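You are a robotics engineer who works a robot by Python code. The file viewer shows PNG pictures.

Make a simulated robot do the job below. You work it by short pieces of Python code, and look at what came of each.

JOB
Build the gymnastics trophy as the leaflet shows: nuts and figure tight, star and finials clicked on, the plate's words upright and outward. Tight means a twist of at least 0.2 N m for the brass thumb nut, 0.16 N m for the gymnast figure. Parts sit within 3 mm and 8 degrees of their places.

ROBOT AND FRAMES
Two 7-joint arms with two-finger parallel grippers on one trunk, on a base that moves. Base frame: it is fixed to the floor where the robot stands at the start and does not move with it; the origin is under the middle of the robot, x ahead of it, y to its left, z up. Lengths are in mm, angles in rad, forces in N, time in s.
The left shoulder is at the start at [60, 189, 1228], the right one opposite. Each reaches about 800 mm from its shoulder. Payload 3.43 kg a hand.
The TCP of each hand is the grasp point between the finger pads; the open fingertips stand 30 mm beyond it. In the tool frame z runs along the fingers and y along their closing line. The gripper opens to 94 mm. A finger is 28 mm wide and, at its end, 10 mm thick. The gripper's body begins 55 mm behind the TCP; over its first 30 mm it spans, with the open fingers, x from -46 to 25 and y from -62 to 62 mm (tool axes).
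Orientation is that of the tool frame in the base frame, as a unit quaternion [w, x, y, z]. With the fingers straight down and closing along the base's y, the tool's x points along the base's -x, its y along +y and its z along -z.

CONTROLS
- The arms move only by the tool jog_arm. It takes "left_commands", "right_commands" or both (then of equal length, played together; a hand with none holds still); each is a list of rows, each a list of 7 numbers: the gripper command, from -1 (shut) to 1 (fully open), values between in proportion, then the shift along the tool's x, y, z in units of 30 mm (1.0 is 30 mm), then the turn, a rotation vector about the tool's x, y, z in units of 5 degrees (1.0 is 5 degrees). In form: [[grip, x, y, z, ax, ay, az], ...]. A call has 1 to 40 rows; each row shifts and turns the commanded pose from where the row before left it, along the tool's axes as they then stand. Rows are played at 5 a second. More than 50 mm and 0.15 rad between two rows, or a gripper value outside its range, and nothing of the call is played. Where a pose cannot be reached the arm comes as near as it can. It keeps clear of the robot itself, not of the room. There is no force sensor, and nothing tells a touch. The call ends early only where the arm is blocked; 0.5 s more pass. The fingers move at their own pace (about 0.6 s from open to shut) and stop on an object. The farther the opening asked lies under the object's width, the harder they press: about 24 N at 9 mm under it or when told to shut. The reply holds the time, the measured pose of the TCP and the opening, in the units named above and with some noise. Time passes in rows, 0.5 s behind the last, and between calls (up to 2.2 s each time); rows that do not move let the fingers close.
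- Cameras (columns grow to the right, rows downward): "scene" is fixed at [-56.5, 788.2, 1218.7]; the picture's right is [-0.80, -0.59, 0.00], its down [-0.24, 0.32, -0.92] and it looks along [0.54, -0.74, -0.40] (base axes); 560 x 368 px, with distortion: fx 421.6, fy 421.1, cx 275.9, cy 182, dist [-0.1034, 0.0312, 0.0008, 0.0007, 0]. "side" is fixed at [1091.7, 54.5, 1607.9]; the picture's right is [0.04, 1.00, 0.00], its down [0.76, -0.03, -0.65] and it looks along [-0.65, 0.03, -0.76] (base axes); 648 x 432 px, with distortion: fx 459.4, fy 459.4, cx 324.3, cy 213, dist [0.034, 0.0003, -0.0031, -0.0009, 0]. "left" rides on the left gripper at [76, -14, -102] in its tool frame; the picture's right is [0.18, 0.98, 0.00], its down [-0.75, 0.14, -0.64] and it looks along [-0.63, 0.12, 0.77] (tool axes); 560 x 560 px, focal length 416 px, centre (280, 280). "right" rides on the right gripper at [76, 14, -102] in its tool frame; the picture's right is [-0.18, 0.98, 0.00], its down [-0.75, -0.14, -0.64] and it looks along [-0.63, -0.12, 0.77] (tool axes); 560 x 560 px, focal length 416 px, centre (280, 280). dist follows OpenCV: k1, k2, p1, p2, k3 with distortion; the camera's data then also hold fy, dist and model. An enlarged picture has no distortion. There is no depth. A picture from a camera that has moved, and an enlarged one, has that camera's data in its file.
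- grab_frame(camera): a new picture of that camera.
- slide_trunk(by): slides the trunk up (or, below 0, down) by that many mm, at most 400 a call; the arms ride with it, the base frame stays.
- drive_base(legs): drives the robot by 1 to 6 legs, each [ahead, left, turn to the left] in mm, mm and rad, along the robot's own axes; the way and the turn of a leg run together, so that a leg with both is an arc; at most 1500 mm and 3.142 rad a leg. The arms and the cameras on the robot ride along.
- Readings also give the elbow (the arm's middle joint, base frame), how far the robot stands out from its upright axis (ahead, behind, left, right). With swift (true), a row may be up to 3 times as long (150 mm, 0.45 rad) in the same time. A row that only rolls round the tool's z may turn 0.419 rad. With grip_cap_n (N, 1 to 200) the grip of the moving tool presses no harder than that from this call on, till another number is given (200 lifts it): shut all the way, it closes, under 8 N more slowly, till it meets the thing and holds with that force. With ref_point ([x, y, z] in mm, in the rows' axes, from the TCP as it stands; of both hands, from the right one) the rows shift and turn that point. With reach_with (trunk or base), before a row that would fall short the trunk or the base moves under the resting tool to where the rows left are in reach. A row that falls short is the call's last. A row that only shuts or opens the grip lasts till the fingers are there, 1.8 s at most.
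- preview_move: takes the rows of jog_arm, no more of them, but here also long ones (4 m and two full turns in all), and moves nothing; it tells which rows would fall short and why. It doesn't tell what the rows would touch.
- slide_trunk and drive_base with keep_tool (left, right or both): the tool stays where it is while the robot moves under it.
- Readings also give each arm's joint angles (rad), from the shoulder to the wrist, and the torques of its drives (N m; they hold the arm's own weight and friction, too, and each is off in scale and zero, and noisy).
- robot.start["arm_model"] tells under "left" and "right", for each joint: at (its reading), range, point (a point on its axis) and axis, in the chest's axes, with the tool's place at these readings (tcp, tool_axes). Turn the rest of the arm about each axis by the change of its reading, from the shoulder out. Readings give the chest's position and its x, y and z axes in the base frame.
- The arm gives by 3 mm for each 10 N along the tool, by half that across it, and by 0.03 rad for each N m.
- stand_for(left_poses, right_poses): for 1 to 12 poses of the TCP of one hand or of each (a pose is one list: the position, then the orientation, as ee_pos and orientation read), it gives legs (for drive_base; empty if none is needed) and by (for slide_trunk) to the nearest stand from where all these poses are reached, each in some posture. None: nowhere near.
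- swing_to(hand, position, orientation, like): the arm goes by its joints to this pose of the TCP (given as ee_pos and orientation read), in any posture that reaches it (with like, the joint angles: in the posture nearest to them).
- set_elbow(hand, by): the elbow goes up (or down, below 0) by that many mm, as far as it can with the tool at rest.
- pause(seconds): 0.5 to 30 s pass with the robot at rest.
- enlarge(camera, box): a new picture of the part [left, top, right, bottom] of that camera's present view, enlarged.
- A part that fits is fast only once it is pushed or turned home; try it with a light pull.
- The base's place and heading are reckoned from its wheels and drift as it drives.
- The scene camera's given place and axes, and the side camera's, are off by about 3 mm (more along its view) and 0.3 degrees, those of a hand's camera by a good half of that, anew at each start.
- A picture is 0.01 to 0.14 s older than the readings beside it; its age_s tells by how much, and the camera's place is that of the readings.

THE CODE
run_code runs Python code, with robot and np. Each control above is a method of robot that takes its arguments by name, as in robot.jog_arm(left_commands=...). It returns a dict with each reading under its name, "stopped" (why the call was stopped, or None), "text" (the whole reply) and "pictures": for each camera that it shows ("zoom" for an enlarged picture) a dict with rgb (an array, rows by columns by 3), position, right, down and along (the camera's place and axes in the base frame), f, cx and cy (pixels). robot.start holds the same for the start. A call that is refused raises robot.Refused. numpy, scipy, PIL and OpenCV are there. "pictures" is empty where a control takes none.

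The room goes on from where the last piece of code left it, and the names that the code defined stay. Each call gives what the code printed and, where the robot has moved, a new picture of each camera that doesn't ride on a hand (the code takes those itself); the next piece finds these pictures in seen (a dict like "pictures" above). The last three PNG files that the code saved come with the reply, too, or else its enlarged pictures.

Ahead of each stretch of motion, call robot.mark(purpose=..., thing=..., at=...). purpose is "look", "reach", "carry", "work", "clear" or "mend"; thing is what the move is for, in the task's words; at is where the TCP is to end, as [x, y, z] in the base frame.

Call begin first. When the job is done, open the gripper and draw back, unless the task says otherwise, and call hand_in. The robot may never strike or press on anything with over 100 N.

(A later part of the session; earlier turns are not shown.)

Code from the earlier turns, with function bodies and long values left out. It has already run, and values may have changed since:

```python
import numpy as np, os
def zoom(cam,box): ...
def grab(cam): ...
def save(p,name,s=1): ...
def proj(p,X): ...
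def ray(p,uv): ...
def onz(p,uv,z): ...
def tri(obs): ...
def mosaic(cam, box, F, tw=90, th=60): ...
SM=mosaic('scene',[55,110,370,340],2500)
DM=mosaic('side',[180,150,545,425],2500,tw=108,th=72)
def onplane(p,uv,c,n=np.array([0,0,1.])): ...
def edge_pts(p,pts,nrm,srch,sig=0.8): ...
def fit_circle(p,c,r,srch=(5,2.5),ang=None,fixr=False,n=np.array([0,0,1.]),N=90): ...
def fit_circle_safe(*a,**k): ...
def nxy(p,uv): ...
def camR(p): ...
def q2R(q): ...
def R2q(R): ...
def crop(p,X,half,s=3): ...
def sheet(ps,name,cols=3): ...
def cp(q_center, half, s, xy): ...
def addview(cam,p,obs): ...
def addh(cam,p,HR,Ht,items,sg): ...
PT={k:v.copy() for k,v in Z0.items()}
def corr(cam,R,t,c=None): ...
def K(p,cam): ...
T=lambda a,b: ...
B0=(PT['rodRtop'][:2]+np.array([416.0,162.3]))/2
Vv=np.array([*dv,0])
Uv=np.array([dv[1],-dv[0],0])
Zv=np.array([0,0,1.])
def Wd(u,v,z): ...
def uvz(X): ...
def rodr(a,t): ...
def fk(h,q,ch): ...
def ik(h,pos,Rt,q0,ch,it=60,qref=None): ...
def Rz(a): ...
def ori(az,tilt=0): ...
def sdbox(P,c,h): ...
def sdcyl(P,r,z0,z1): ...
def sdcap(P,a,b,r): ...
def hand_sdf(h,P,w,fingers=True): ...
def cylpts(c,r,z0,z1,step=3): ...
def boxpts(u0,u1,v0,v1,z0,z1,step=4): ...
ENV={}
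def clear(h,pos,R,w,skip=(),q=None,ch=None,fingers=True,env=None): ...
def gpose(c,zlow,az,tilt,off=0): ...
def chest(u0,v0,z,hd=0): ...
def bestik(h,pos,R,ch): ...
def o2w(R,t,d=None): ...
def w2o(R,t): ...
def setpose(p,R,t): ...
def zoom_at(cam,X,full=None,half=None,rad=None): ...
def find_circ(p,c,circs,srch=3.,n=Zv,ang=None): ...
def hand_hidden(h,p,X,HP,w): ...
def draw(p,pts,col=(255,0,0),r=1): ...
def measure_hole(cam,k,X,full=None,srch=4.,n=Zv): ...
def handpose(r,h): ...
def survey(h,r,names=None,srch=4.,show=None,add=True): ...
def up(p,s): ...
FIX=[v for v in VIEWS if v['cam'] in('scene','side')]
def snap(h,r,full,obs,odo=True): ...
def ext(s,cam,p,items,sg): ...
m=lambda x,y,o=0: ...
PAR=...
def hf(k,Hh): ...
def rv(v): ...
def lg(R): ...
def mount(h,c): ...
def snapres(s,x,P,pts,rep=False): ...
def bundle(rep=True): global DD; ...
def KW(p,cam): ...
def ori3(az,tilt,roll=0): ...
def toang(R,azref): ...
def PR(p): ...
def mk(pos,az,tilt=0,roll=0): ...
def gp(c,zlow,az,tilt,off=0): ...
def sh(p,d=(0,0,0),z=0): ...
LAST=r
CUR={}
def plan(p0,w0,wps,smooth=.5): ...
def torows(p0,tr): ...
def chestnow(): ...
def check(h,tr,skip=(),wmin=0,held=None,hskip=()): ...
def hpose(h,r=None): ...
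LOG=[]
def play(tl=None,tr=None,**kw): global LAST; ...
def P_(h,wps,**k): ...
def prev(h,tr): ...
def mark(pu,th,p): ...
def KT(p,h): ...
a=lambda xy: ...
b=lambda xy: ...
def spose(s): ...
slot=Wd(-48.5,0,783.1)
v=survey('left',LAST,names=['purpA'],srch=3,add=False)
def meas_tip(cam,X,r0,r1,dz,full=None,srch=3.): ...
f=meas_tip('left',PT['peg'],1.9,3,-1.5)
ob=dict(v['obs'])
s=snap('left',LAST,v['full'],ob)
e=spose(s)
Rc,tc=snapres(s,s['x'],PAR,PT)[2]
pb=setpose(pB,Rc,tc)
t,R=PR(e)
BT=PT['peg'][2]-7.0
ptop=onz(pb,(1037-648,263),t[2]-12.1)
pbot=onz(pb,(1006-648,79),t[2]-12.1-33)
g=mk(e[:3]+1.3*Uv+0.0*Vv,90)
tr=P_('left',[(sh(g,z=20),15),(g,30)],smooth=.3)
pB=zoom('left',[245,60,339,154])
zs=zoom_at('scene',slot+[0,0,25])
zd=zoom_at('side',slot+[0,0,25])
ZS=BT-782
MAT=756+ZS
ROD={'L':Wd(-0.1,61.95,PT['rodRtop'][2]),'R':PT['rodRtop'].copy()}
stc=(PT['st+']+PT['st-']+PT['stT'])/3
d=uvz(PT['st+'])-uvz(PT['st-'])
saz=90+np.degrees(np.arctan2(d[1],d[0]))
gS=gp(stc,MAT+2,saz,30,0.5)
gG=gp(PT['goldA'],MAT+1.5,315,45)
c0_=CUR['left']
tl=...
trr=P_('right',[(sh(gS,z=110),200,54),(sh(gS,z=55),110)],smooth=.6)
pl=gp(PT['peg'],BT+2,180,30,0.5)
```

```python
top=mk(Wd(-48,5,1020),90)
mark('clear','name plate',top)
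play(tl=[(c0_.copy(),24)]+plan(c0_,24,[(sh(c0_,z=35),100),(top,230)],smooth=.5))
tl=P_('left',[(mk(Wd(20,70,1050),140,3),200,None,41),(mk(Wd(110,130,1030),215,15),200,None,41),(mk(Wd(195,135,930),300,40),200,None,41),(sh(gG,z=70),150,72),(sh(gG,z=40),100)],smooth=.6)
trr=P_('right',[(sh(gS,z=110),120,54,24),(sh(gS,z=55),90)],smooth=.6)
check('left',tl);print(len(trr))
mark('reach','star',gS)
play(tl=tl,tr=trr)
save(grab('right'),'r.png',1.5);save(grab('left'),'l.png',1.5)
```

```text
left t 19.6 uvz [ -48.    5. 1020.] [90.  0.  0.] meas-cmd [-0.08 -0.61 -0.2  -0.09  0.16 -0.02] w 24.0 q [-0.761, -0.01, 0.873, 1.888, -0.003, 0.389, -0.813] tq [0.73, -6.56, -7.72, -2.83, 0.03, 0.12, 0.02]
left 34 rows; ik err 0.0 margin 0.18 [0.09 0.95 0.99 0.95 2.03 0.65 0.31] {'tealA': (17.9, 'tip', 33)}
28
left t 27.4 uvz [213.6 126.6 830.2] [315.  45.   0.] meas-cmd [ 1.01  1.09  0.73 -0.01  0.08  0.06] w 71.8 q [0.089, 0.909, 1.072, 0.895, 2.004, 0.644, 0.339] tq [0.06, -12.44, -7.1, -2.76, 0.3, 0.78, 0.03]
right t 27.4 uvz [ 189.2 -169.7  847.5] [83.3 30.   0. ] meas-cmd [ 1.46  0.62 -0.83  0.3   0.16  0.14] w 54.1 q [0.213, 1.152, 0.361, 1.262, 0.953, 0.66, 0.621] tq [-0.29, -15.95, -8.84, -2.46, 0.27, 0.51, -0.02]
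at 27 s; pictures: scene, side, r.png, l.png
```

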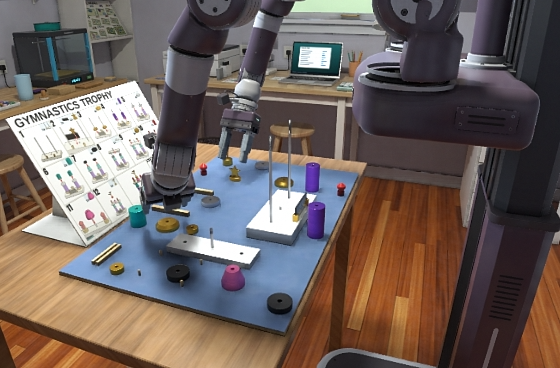

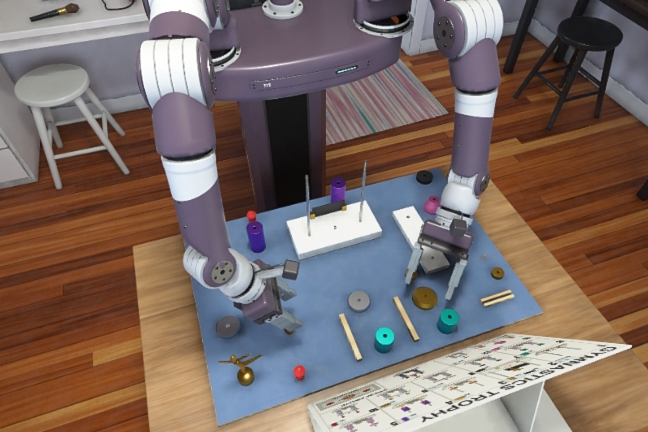

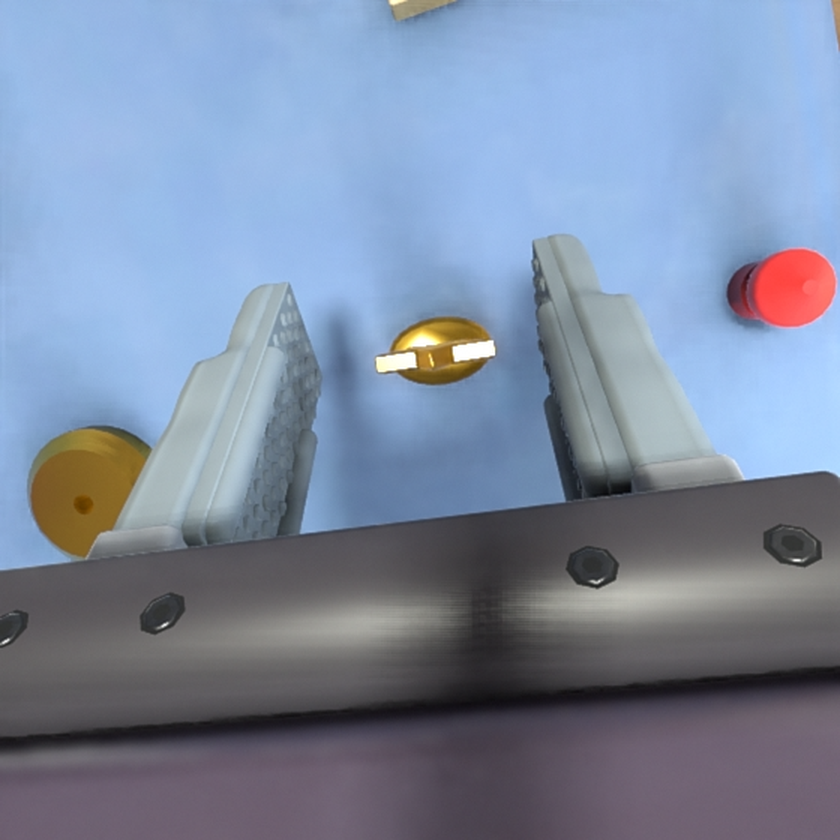

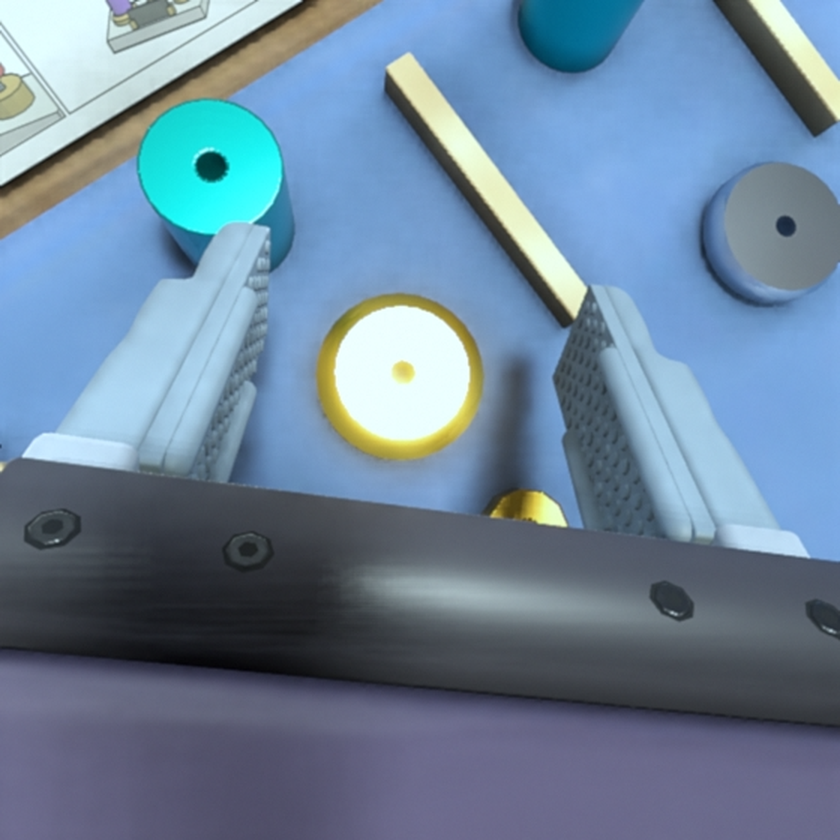

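```python
vl=survey('left',LAST,srch=2.5,show='a.png',add=False);vr=survey('right',LAST,srch=2.5,add=False)
z1=zoom('right',[243,187,337,281]);z2=zoom('right',[466,145,560,239]);sheet([z1,z2,zoom_at('side',CUR['right'][:3]+[0,0,50]),zoom_at('scene',CUR['right'][:3]+[0,0,30])],'b.png',2)
for k in('stT','st+','st-'): print(k,proj(KW(z1,'right'),PT[k]))
print(proj(KW(z2,'right'),PT['finB']))
zd=zoom_at('side',CUR['right'][:3]+[0,0,50]);zs=zoom_at('scene',CUR['right'][:3]+[0,0,30])
for cam,z_ in(('scene',zs),('side',zd)):
    Rw,tw=handpose(LAST,'right')
    print(cam,[(k,tuple(proj(K(z_,cam),tw+Rw@hf(k,PAR['H'])).round(1).tolist())) for k in[(n,1,sy) for n in'oi' for sy in(1,-1)]])
```

```text
tealA d [-1.78 -0.86] r 3.90 res 0.05 sc 3.3 True
  goldA d [-1.77 -1.09] r 3.68 res 0.02 sc 3.5 True
  silvA d [-1.45 -0.92] r 3.74 res 0.02 sc 2.6 True
  goldB d [-1.99 -0.82] r 3.79 res 0.02 sc 2.5 True
stT [271.39185805 317.15559954]
st+ [518.459482   268.29267251]
st- [ 57.31878007 335.72822156]
[432.90891266 281.1289624 ]
scene [(('o', 1, 1), (211.5, 91.5)), (('o', 1, -1), (363.6, 112.2)), (('i', 1, 1), (244.9, 96.0)), (('i', 1, -1), (328.7, 107.4))]
side [(('o', 1, 1), (303.9, 316.7)), (('o', 1, -1), (261.5, 86.8)), (('i', 1, 1), (293.9, 262.6)), (('i', 1, -1), (270.6, 135.9))]
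at 27 s; pictures: a.png, b.png
```

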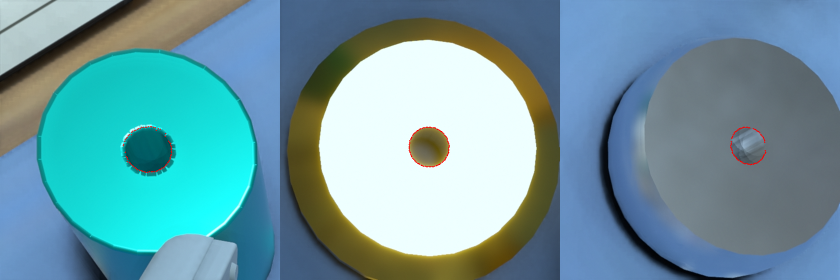

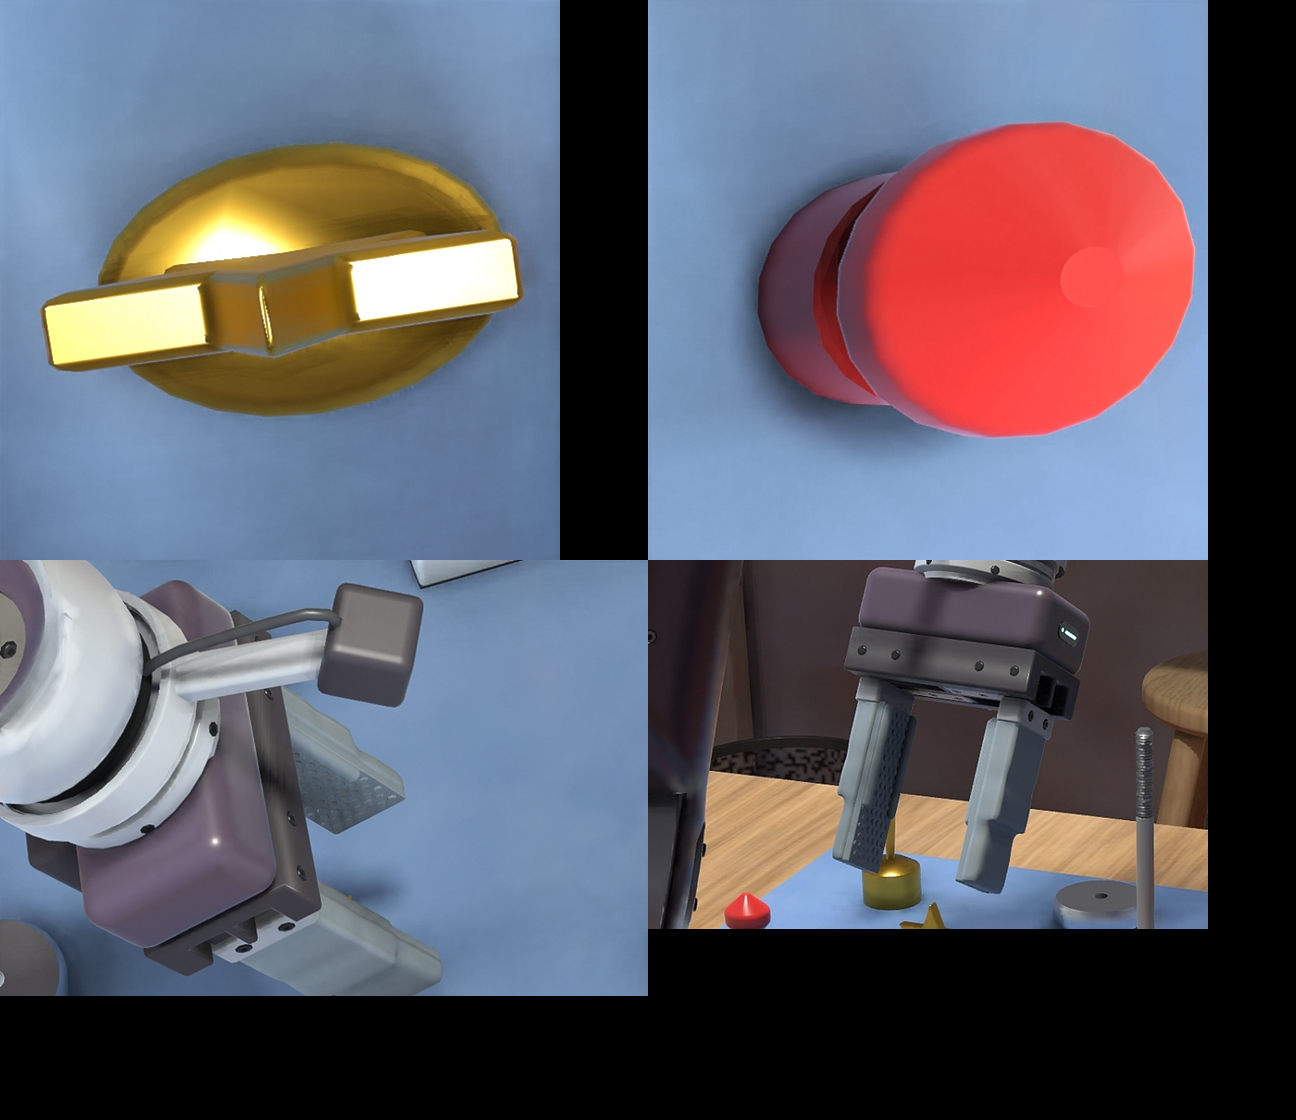

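```python
sl=snap('left',LAST,vl['full'],vl['obs']);ob=dict(vr['obs'])
for nm,p,q in (('stT',(253,53),(235,110)),('st+',(126,131),(273,345)),('st-',(386,178),(213,8))):
    FIX[0]['obs'][nm]=(nxy(SM,cp((1131,395),65,4,p)),1/2500);FIX[1]['obs'][nm]=(nxy(DM,cp((588,945),65,4,q)),1/2500)
ob.update({'stT':(nxy(z1,(267,317)),.001),'st+':(nxy(z1,(519,267)),.002),'st-':(nxy(z1,(46,336)),.002),'finB':(nxy(z2,(1092-648,277.5)),.001)})
sr=snap('right',LAST,vr['full'],ob)
ext(sr,'scene',zs,{('o',1,1):(862-648,650-560),('i',1,1):(895.5-648,655-560),('i',1,-1):(979-648,666-560),('o',1,-1):(1014.5-648,670.5-560)},1.2)
ext(sr,'side',zd,{('o',1,1):(301.5,873.5-560),('i',1,1):(291.5,818-560)},1.5)
bundle()
for s in(sl,sr): print((spose(s)-CUR[s['h']]).round(2))
pw=setpose(z1,*snapres(sr,sr['x'],PAR,PT)[2])
for uv in((99,290),(500,230),(335,144),(275,415)): print(uvz(onz(pw,uv,MAT+9)))
print([uvz(PT[k]).round(2) for k in('stT','st+','st-')])
```

```text
left dx [ 0.0005 -0.0009  0.0003] [-0.28 -0.07  0.38] cam [ 0.51 -0.08  0.15] err [0.01 0.04 0.02 0.09 0.03 0.05 0.01 0.25 0.37 0.26 0.21 0.2  0.24 0.15 0.07 0.04 0.12 0.06 0.29]
right dx [-0.001  -0.0009  0.0003] [ 0.14  0.08 -0.24] cam [-0.15  0.29 -0.09] err [0.12 0.03 0.08]
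left dx [ 0.0011  0.0001 -0.0011] [-0.33 -0.58  0.49] cam [-0.26  0.21  0.24] err [0.06 0.04 0.06 0.27 0.12 0.11 0.59 0.13 0.74]
right dx [-0.0001  0.0018 -0.0005] [ 0.09  0.38 -0.96] cam [ 0.09 -0.57  0.73] err [0.   0.17 0.12 0.18]
left dx [-0.0006  0.0002  0.0013] [-0.27  0.18 -0.49] cam [ 0.74  0.33 -0.03] err [0.04 0.07 0.03 0.39 0.09 0.11 0.12 0.24 0.3 ]
left dx [-0.0001 -0.0001 -0.0017] [ 0.16  0.47 -0.12] cam [ 0.37 -0.36 -0.14] err [0.02 0.03]
left dx [ 0.0012 -0.     -0.0003] [-1.2  -0.75  0.33] cam [ 1.34  0.91 -0.06] err [0.01 0.05 0.02]
right dx [0.0002 0.0001 0.0007] [-0.79 -0.27  0.55] cam [ 0.13  0.05 -1.37] err [0.02 0.03 0.21 0.1  0.01 0.06 0.17 0.06 0.24 0.2  0.2 ]
{'scene': array([ 0.0002,  0.0005,  0.0018,  2.0782, -0.6762,  0.2373]), 'side': array([ 0.0013, -0.0023,  0.0004, -2.4754, -2.8511,  0.4532]), 'Mleft': array([ 0.0003, -0.0041, -0.0009, -1.8438,  0.0352,  0.4569]), 'Mright': array([ 0.002 , -0.0027, -0.0056, -1.6357,  0.5121,  1.907 ]), 'Gleft': array([ 0.0005,  0.0007, -0.0004,  0.8197, -0.2804, -0.3838]), 'Gright': array([ 0.0012, -0.001 , -0.0016,  0.3154,  0.5837, -0.4497]), 'D': array([ 0.7776, -1.7927, -0.0066]), 'H': array([ 24.19,  39.32,  21.67, -63.9 ,  13.63,  47.65,  29.51])} cost 52.4 236
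[-0.25  0.27  1.06  0.03  0.08  0.1 ]
[ 0.5   0.25 -0.28  0.24  0.16  0.17]
[ 173.04221023 -163.74275435  766.55281735]
[ 206.24175007 -167.58131293  766.55281735]
[ 195.05047549 -157.35131771  766.55281735]
[ 184.49775596 -177.55158765  766.55281735]
[array([ 189.63, -167.3 ,  803.86]), array([ 206.68, -169.27,  791.56]), array([ 172.46, -165.22,  791.49])]
at 27 s; pictures: none, as the robot has not moved
```

```python
def adopt(s,kp=1.,ko=.5):
    h=s['h'];d=spose(s)-CUR[h];CUR[h][:3]+=kp*d[:3];CUR[h][3:]+=ko*d[3:];print(' adopt',h,d.round(2))
adopt(sl);adopt(sr)
BT=PT['peg'][2]-7;MAT=BT-26
stc=(PT['st+']+PT['st-']+PT['stT'])/3
gS=gp(stc,MAT+1.8,83.3,30,0.5)
mark('reach','star',gS)
tr=P_('right',[(sh(gS,z=15),80),(gS,45)],smooth=.4);check('right',tr,skip=('star',))
play(tr=tr+[(gS,0)],grip_cap_n=200)
z1=zoom('right',[223,150,363,290]);sheet([z1,zoom_at('scene',stc-[0,0,10])],'a.png')
```

```text
adopt left [-0.25  0.27  1.06  0.03  0.08  0.1 ]
 adopt right [ 0.5   0.25 -0.28  0.24  0.16  0.17]
right 7 rows; ik err 0.0 margin 0.31 [0.21 1.44 0.12 1.27 1.01 0.63 0.56] {'fig': (22.3, 'rail', 2)}
right t 30.1 uvz [ 189.3 -169.6  792.4] [83.3 30.   0. ] meas-cmd [-1.19 -0.71  1.07  0.    0.04 -0.02] w 34.8 q [0.215, 1.326, 0.349, 1.119, 0.974, 0.648, 0.599] tq [-0.27, -16.53, -8.19, -2.45, 0.25, 0.55, 0.0]
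at 30 s; pictures: scene, side, a.png
```

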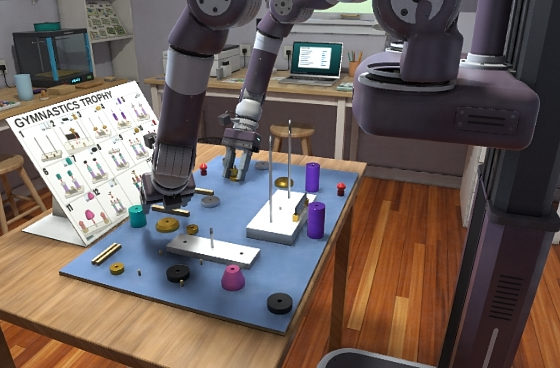

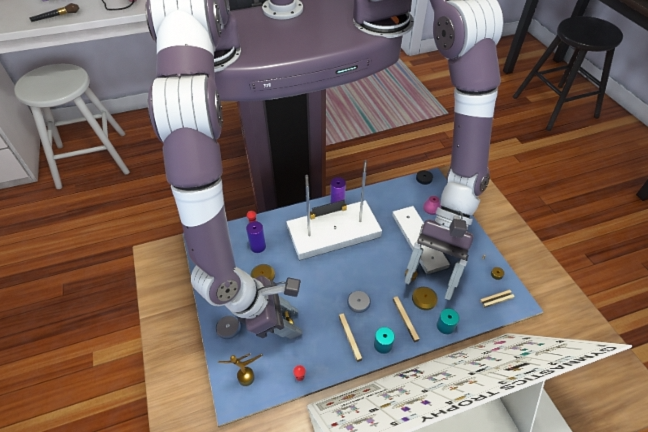

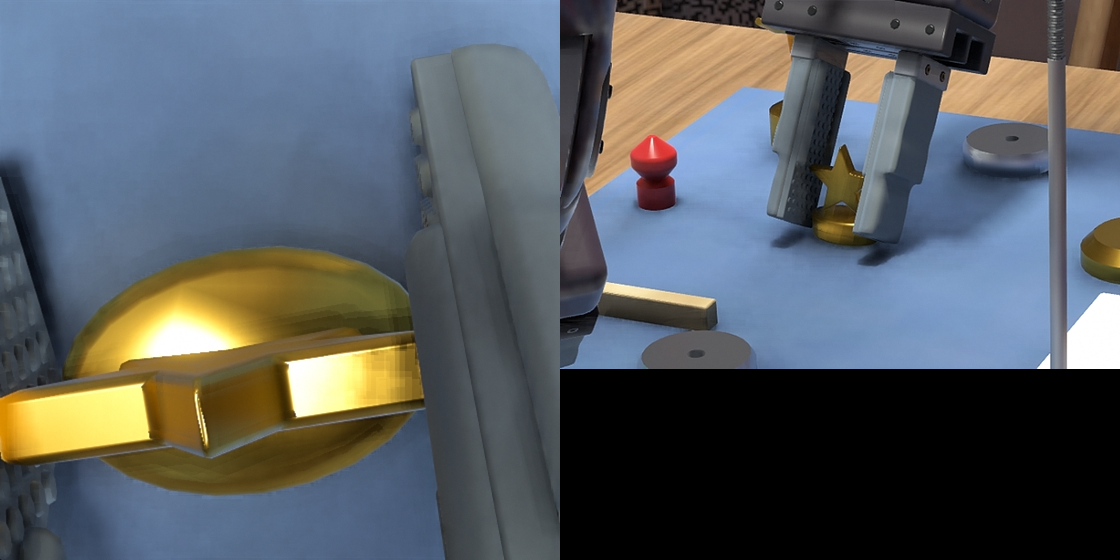

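```python
def Ptrue(p,h,pose):
    t,R=PR(pose);Rm,tm=mount(h,PAR['M'+h]);return setpose(p,R@Rm,t+R@tm)
pw=Ptrue(z1,'right',CUR['right']);t,R=PR(CUR['right'])
fc=(onz(pw,(270,247),MAT+9)+onz(pw,(228,494),MAT+9))/2;tp=onz(pw,(203,421),PT['stT'][2]);print(uvz(fc),uvz(tp),uvz(stc))
zS0=z1
locS=R.T@(np.array([*stc[:2],MAT])-t);print(locS)
def place(loc,X,az,tilt,roll=0): return mk(X-ori3(az,tilt,roll)@loc,az,tilt,roll)
seat=place(locS,np.array([*PT['peg'][:2],BT]),180,30);hv=sh(seat,z=7+5)
tr=P_('right',[(sh(gS,z=20),60),(sh(gS,z=65),150),(mk(Wd(125,-40,880),150,30),150),(sh(seat,60*Uv,45),130),(sh(seat,5*Uv,28),90),(hv,50)],smooth=.6)
check('right',tr,skip=('star',),wmin=35,held=(locS+R.T@Zv*46,R.T,(18,46)))
```

```text
[ 189.83467384 -167.07074706  766.64519733] [ 189.78727351 -166.96989428  803.86201041] [ 189.58905924 -167.26356392  795.63780819]
[-15.3330127    0.          31.30884573]
right 24 rows; ik err 0.0 margin 0.04 [-0.47  1.32  0.03  1.63  0.37  0.68  0.12] {'fig': (22.5, 'rail', 0), 'rodL': (19.8, 'rail', 20), 'rodR': (9.8, 'rail', 23)}
at 30 s; pictures: none, as the robot has not moved
```

```python
mark('carry','star',seat)
play(tr=tr)
full=grab('right');save(full,'r.png',1.5)
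z1=zoom('right',[223,150,363,290]);zs=zoom_at('scene',PT['peg']+[0,0,15]);zd=zoom_at('side',PT['peg']+[0,0,15]);sheet([z1,zs,zd],'a.png')
```

```text
right t 35.6 uvz [  2.2  -0.1 830.4] [180.  30.   0.] meas-cmd [-0.83  0.31  0.97 -0.06  0.02  0.07] w 34.8 q [-0.475, 1.112, 0.443, 1.36, 0.351, 0.73, 0.161] tq [-0.32, -14.81, -7.57, -1.7, 0.1, 0.65, -0.01]
at 36 s; pictures: scene, side, r.png, a.png
```

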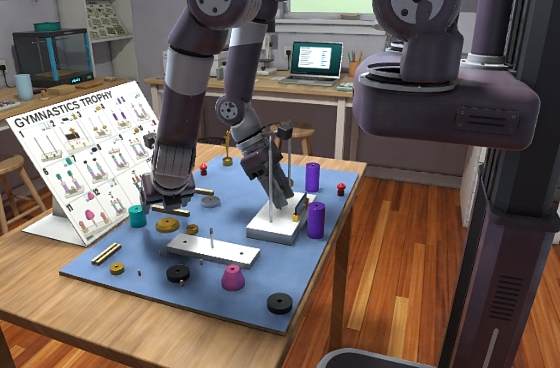

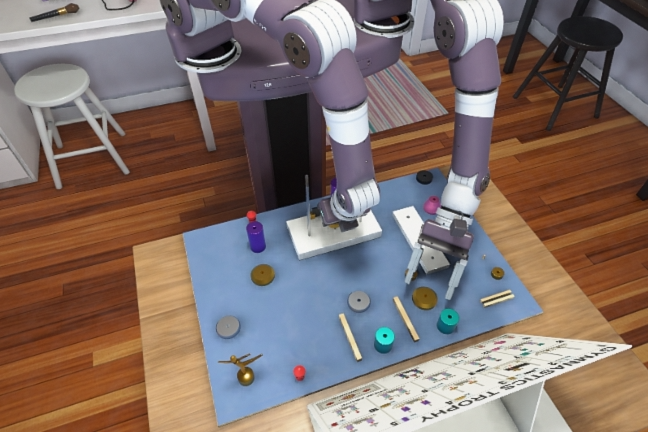

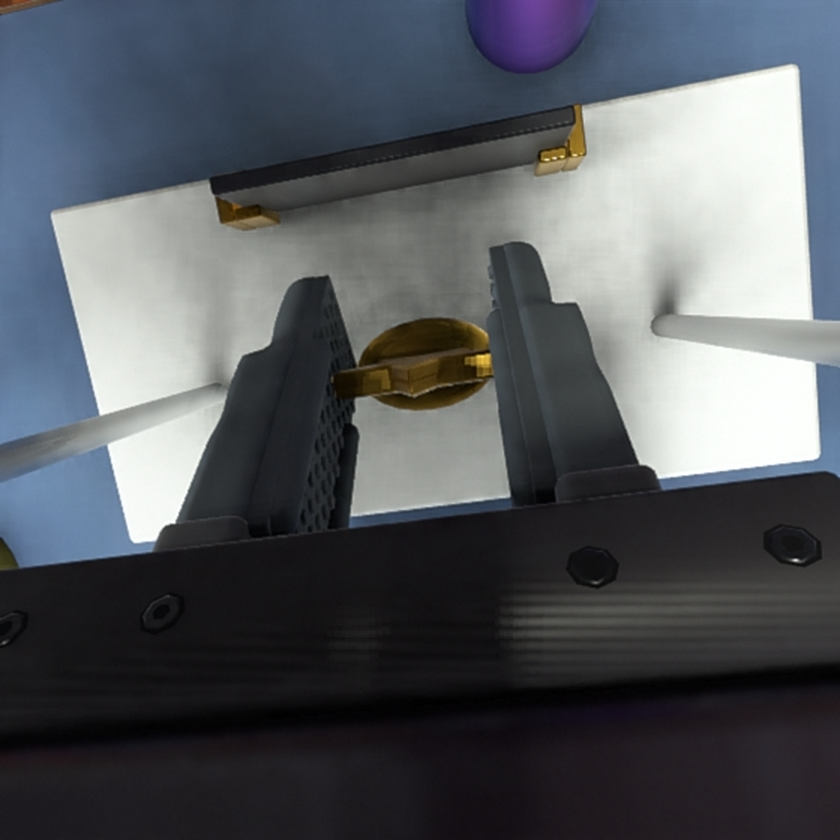

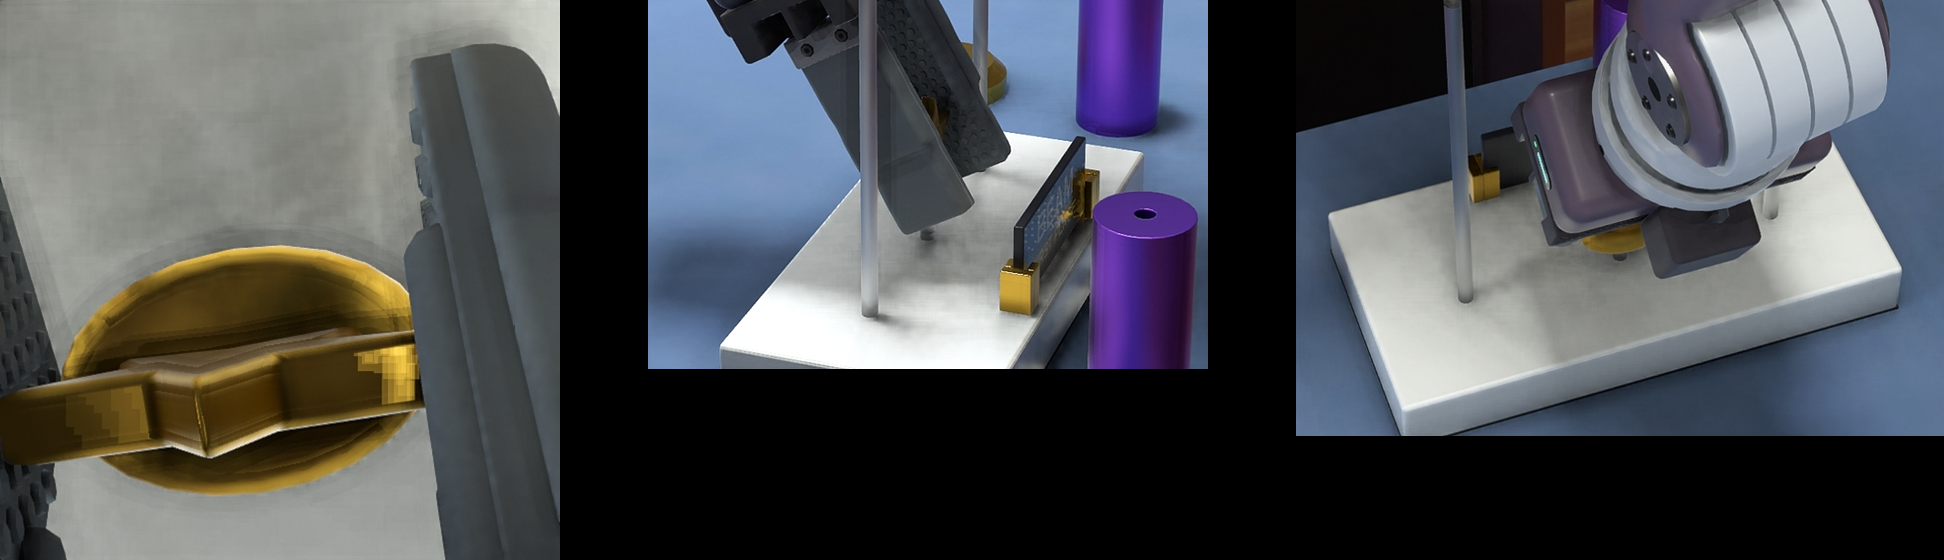

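```python
def rodline(p,xy,z0,z1,r=3.,srch=1.5,N=25):
    """centre-line pixels of a vertical rod in picture p (world pose)"""
    zs_=np.linspace(z0,z1,N);C=np.c_[np.full(N,xy[0]),np.full(N,xy[1]),zs_];d=np.array([xy[0],xy[1],0])-p['position']*[1,1,0];dist=np.linalg.norm(d);d/=dist;n=np.cross(Zv,d)
    out=[];H,W=p['rgb'].shape[:2]
    for c in C:
        e=[]
        for sg in(1,-1):
            X=c+sg*n*r*np.sqrt(1-(r/dist)**2)-d*r*r/dist;a=proj(p,X);t=proj(p,X+.1*Zv)-a;t/=np.linalg.norm(t);sc=p['f']/((c-p['position'])@p['along'])
            if not(srch*sc+8<a[0]<W-srch*sc-8 and srch*sc+8<a[1]<H-srch*sc-8): break
            E,w=edge_pts(p,a[None],np.array([[t[1],-t[0]]]),srch*sc)
            if len(E): e.append(E[0])
        if len(e)==2:
            rr=[ray(p,x)[1] for x in e];an=[np.arctan2(x@n,x@d) for x in rr];off=np.mean(an)*dist;wid=abs(an[0]-an[1])*dist
            out.append((off,wid,c[2]))
    o=np.array(out);return n,o
zc=[zoom('right',b) for b in([0,95,94,189],[466,0,560,94],[400,170,494,264],[100,210,194,304],[466,255,560,349],[45,310,139,404])]
sheet(zc,'a.png')
pw=[Ptrue(z,'right',CUR['right']) for z in zc]
for p,k,z0,z1_ in((pw[2],'L',BT+4,BT+35),(pw[3],'R',BT+8,BT+35)):
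    n,o=rodline(p,ROD[k],z0,z1_);print(k,uvz(n+[*B0,0]).round(2),np.median(o,0).round(2),o.std(0).round(2))
f=fit_circle(pw[2],np.array([*ROD['L'][:2],BT]),3,srch=(12,6),ang=[(16.7-90-60,16.7-90+60)],fixr=True);print(uvz(f['c']),f['res'])
```

```text
L [-0.97  0.25  0.  ] [ -0.51   6.03 803.79] [0.01 0.01 9.03]
R [0.99 0.16 0.  ] [  0.22   5.8  803.46] [0.08 0.14 7.14]
[  0.18157992  60.73918363 783.64519733] 0.052529683915965686
at 36 s; pictures: a.png
```

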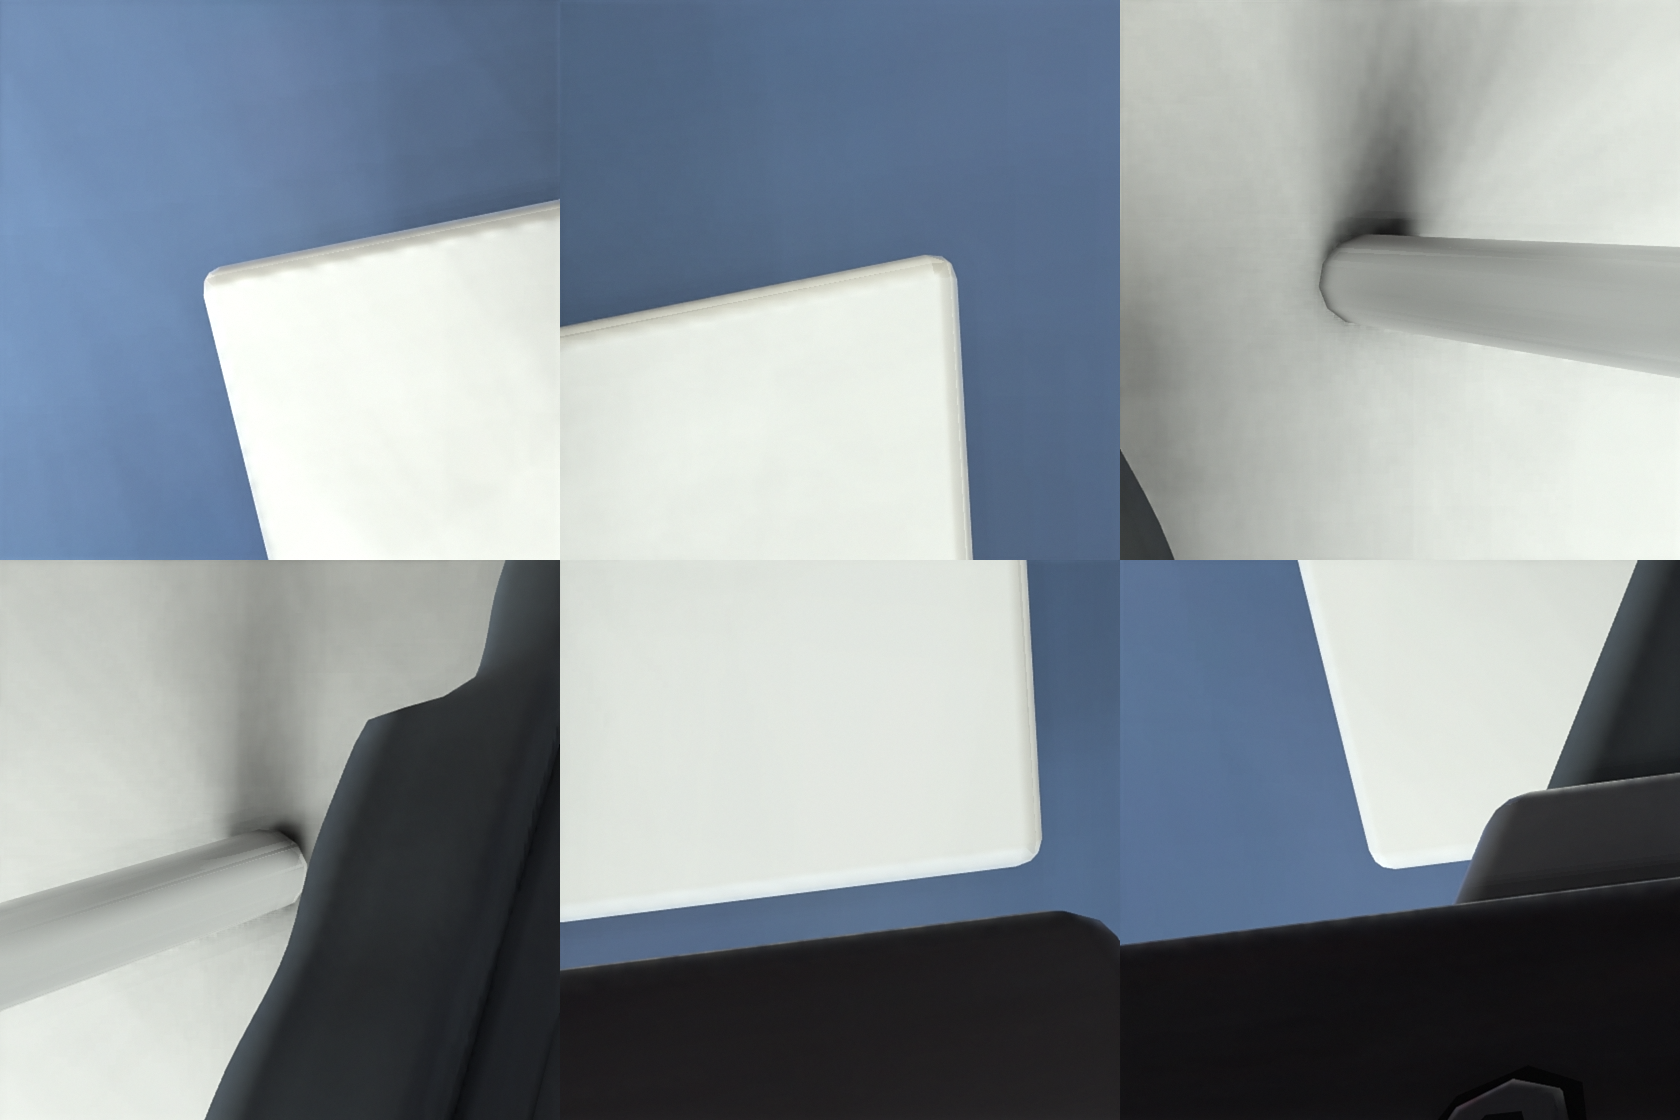

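```python
for i,uv in((0,(201,270)),(1,(955-560,251)),(4,(1042-560,863-560)),(5,(1374-1120,871-560))): print(uvz(onz(pw[i],uv,BT-.7)).round(2))
print(uvz(onz(pw[2],(1319-1120,282),BT)).round(2),uvz(onz(pw[3],(305,862-560),BT)).round(2))
p=Ptrue(z1,'right',CUR['right']);print('foot',uvz((onz(p,(270,247),BT+21)+onz(p,(228,494),BT+21))/2))
print(uvz(PT['peg']),uvz(ROD['L']),uvz(ROD['R']),uvz(PT['rodRtop']))
```

```text
[-56.86 -99.84 782.95]
[-57.38  98.   782.95]
[ 41.63  98.25 782.95]
[  41.78 -100.02  782.95]
[ -0.18  57.69 783.65] [  0.18 -59.94 783.65]
foot [ -0.44204006   0.14477852 804.64519733]
[ -0.22188398  -0.07666261 790.64519733] [ -0.1         61.95       974.28055319] [ -0.1058084  -62.06163002 974.28055319] [ -0.04451589 -62.08676613 974.33007167]
at 36 s; pictures: none, as the robot has not moved
```

```python
CUR['right'][:3]+=-0.4*Uv+0.95*Vv
g=sh(CUR['right'],0.7*Uv-1.15*Vv);g[2]=seat[2];seat=g.copy()
mark('work','star',seat)
play(tr=P_('right',[(sh(seat,z=9),12),(sh(seat,z=-1),12)],smooth=.3))
def starlook():
    z1=zoom('right',[223,150,363,290]);zs=zoom_at('scene',PT['peg']+[0,0,5]);zd=zoom_at('side',PT['peg']+[0,0,5])
    a_=zoom('right',[0,80,140,220]);b_=zoom('right',[420,160,560,300])
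    sheet([z1,crop(K(zs,'scene'),PT['peg'],90,3),crop(K(zd,'side'),PT['peg'],90,3),a_,b_],'a.png');return z1,zs,zd,a_,b_
sl1=starlook()
```

```text
right t 37.3 uvz [  2.5  -0.3 817.4] [180.  30.   0.] meas-cmd [ 1.03  0.3   1.47 -0.08 -0.1  -0.02] w 34.8 q [-0.468, 1.15, 0.443, 1.33, 0.353, 0.721, 0.15] tq [0.27, -13.19, -6.45, -0.6, -0.39, 0.87, 0.06]
at 37 s; pictures: scene, side, a.png
```

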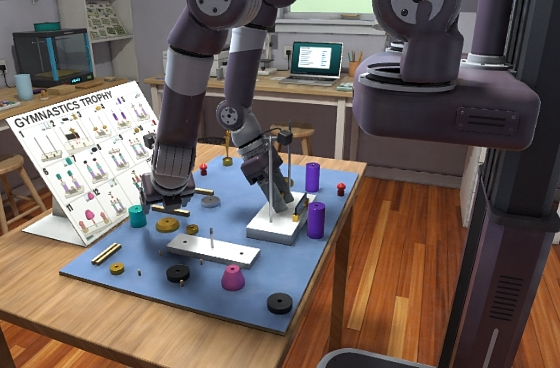

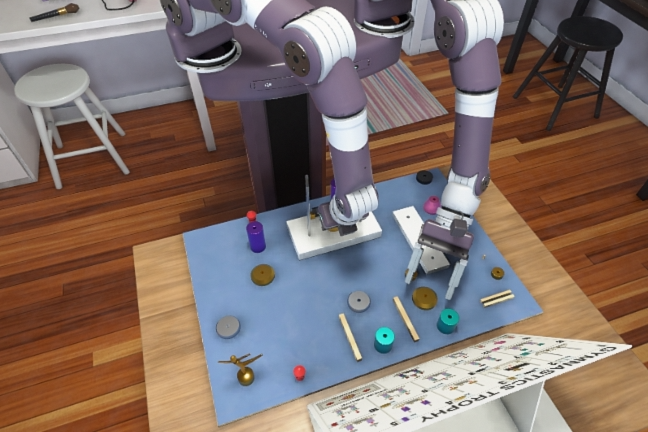

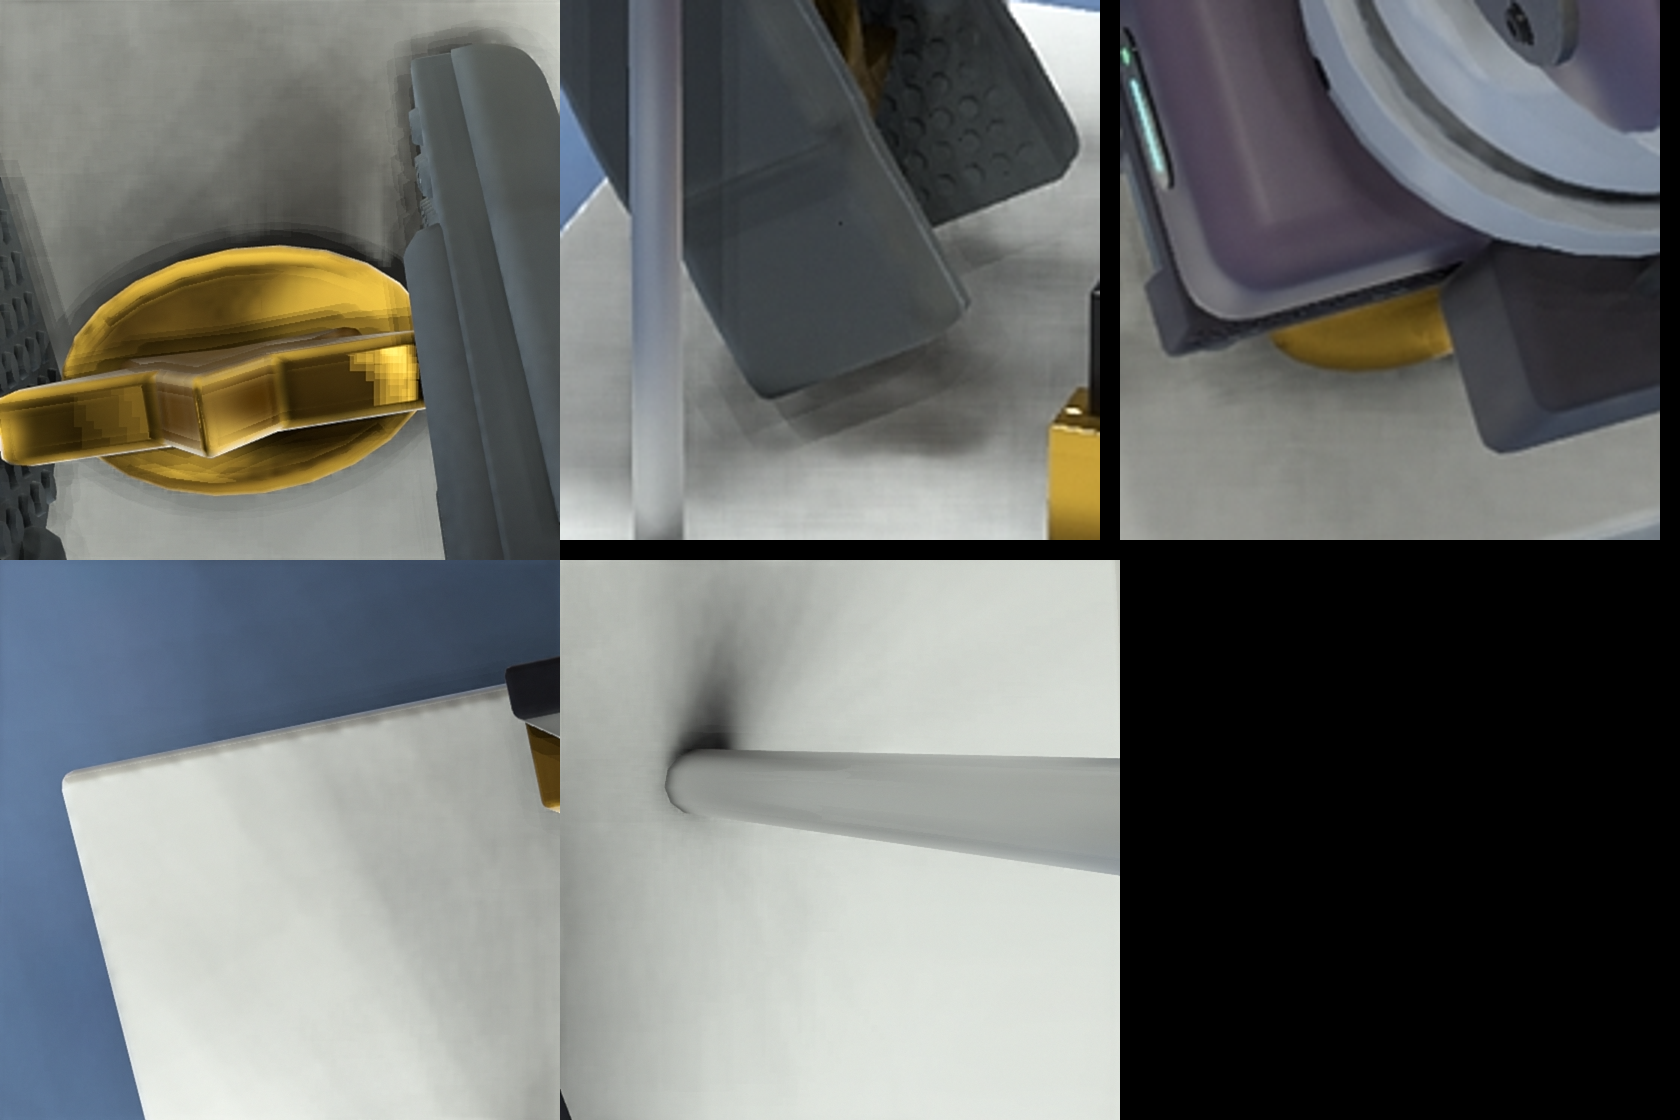

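```python
def starh(a_,b_,c1,c2):
    pa=Ptrue(a_,'right',seat);pb=Ptrue(b_,'right',seat)
    for dz in(0,1,2):
        A=uvz(onz(pa,c1,BT-.7-dz));B=uvz(onz(pb,c2,BT-dz));print(dz,A.round(2),B.round(2),(B-A)[1].round(2))
starh(sl1[3],sl1[4],(60,776-560),(666-560,782-560))
print('at hover',57.69+99.84,' true ~',59+99)
def force(h,r1,r0):
    ch=chestnow();p,R,P,A=fk(h,np.array(r1[h+'_joint angles']),ch);J=np.cross(A,p-P)/1000
    dt=np.array(r1[h+'_joint torques'])-np.array(r0[h+'_joint torques']);w=1/np.array([.4,.4,.35,.25,.1,.1,.04])
    return np.linalg.lstsq(J*w[:,None],-dt*w,rcond=None)[0].round(1)
RH=LOG[-2][3];print(force('right',LAST,RH))
```

```text
0 [-57.04 -99.06 782.95] [ -0.68  59.1  783.65] 158.15
1 [-57.32 -99.77 781.95] [ -0.6   59.38 782.65] 159.15
2 [ -57.6  -100.48  780.95] [ -0.53  59.66 781.65] 160.14
at hover 157.53  true ~ 158
[0.  3.7 1. ]
at 37 s; pictures: none, as the robot has not moved
```

```python
mark('work','star',seat)
play(tr=P_('right',[(sh(seat,z=-5.5),10)],smooth=.2))
s2=starlook();RP=LAST
play(tr=P_('right',[(seat,15)],smooth=.2))
play(tr=[(seat,0)]*2+P_('right',[(sh(seat,z=5),10)],smooth=.2),grip_cap_n=2.5)
s3=starlook()
sheet([s2[0],s2[3],s2[4],s3[0],s3[3],s3[4]],'a.png')
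```

```text
right t 38.3 uvz [  2.5  -0.3 812.9] [180.  30.   0.] meas-cmd [ 1.13  0.5   5.67 -0.06  0.02  0.07] w 34.8 q [-0.469, 1.157, 0.44, 1.321, 0.351, 0.73, 0.154] tq [0.84, -9.62, -5.02, -1.62, -0.33, -1.25, 0.02]
right t 39.4 uvz [  2.5  -0.3 818.4] [180.  30.   0.] meas-cmd [ 0.42 -0.3   1.57 -0.18 -0.11  0.12] w 34.8 q [-0.469, 1.145, 0.445, 1.333, 0.353, 0.721, 0.152] tq [0.35, -14.03, -6.86, -1.01, -0.04, 0.88, -0.04]
right t 40.8 uvz [  2.5  -0.3 823.4] [180.  30.   0.] meas-cmd [ 0.61 -2.2  -0.53 -0.17  0.14  0.09] w 35.8 q [-0.468, 1.134, 0.445, 1.34, 0.351, 0.726, 0.154] tq [0.23, -14.66, -7.81, -1.67, -0.04, 0.69, 0.03]
at 41 s; pictures: scene, side, a.png
```

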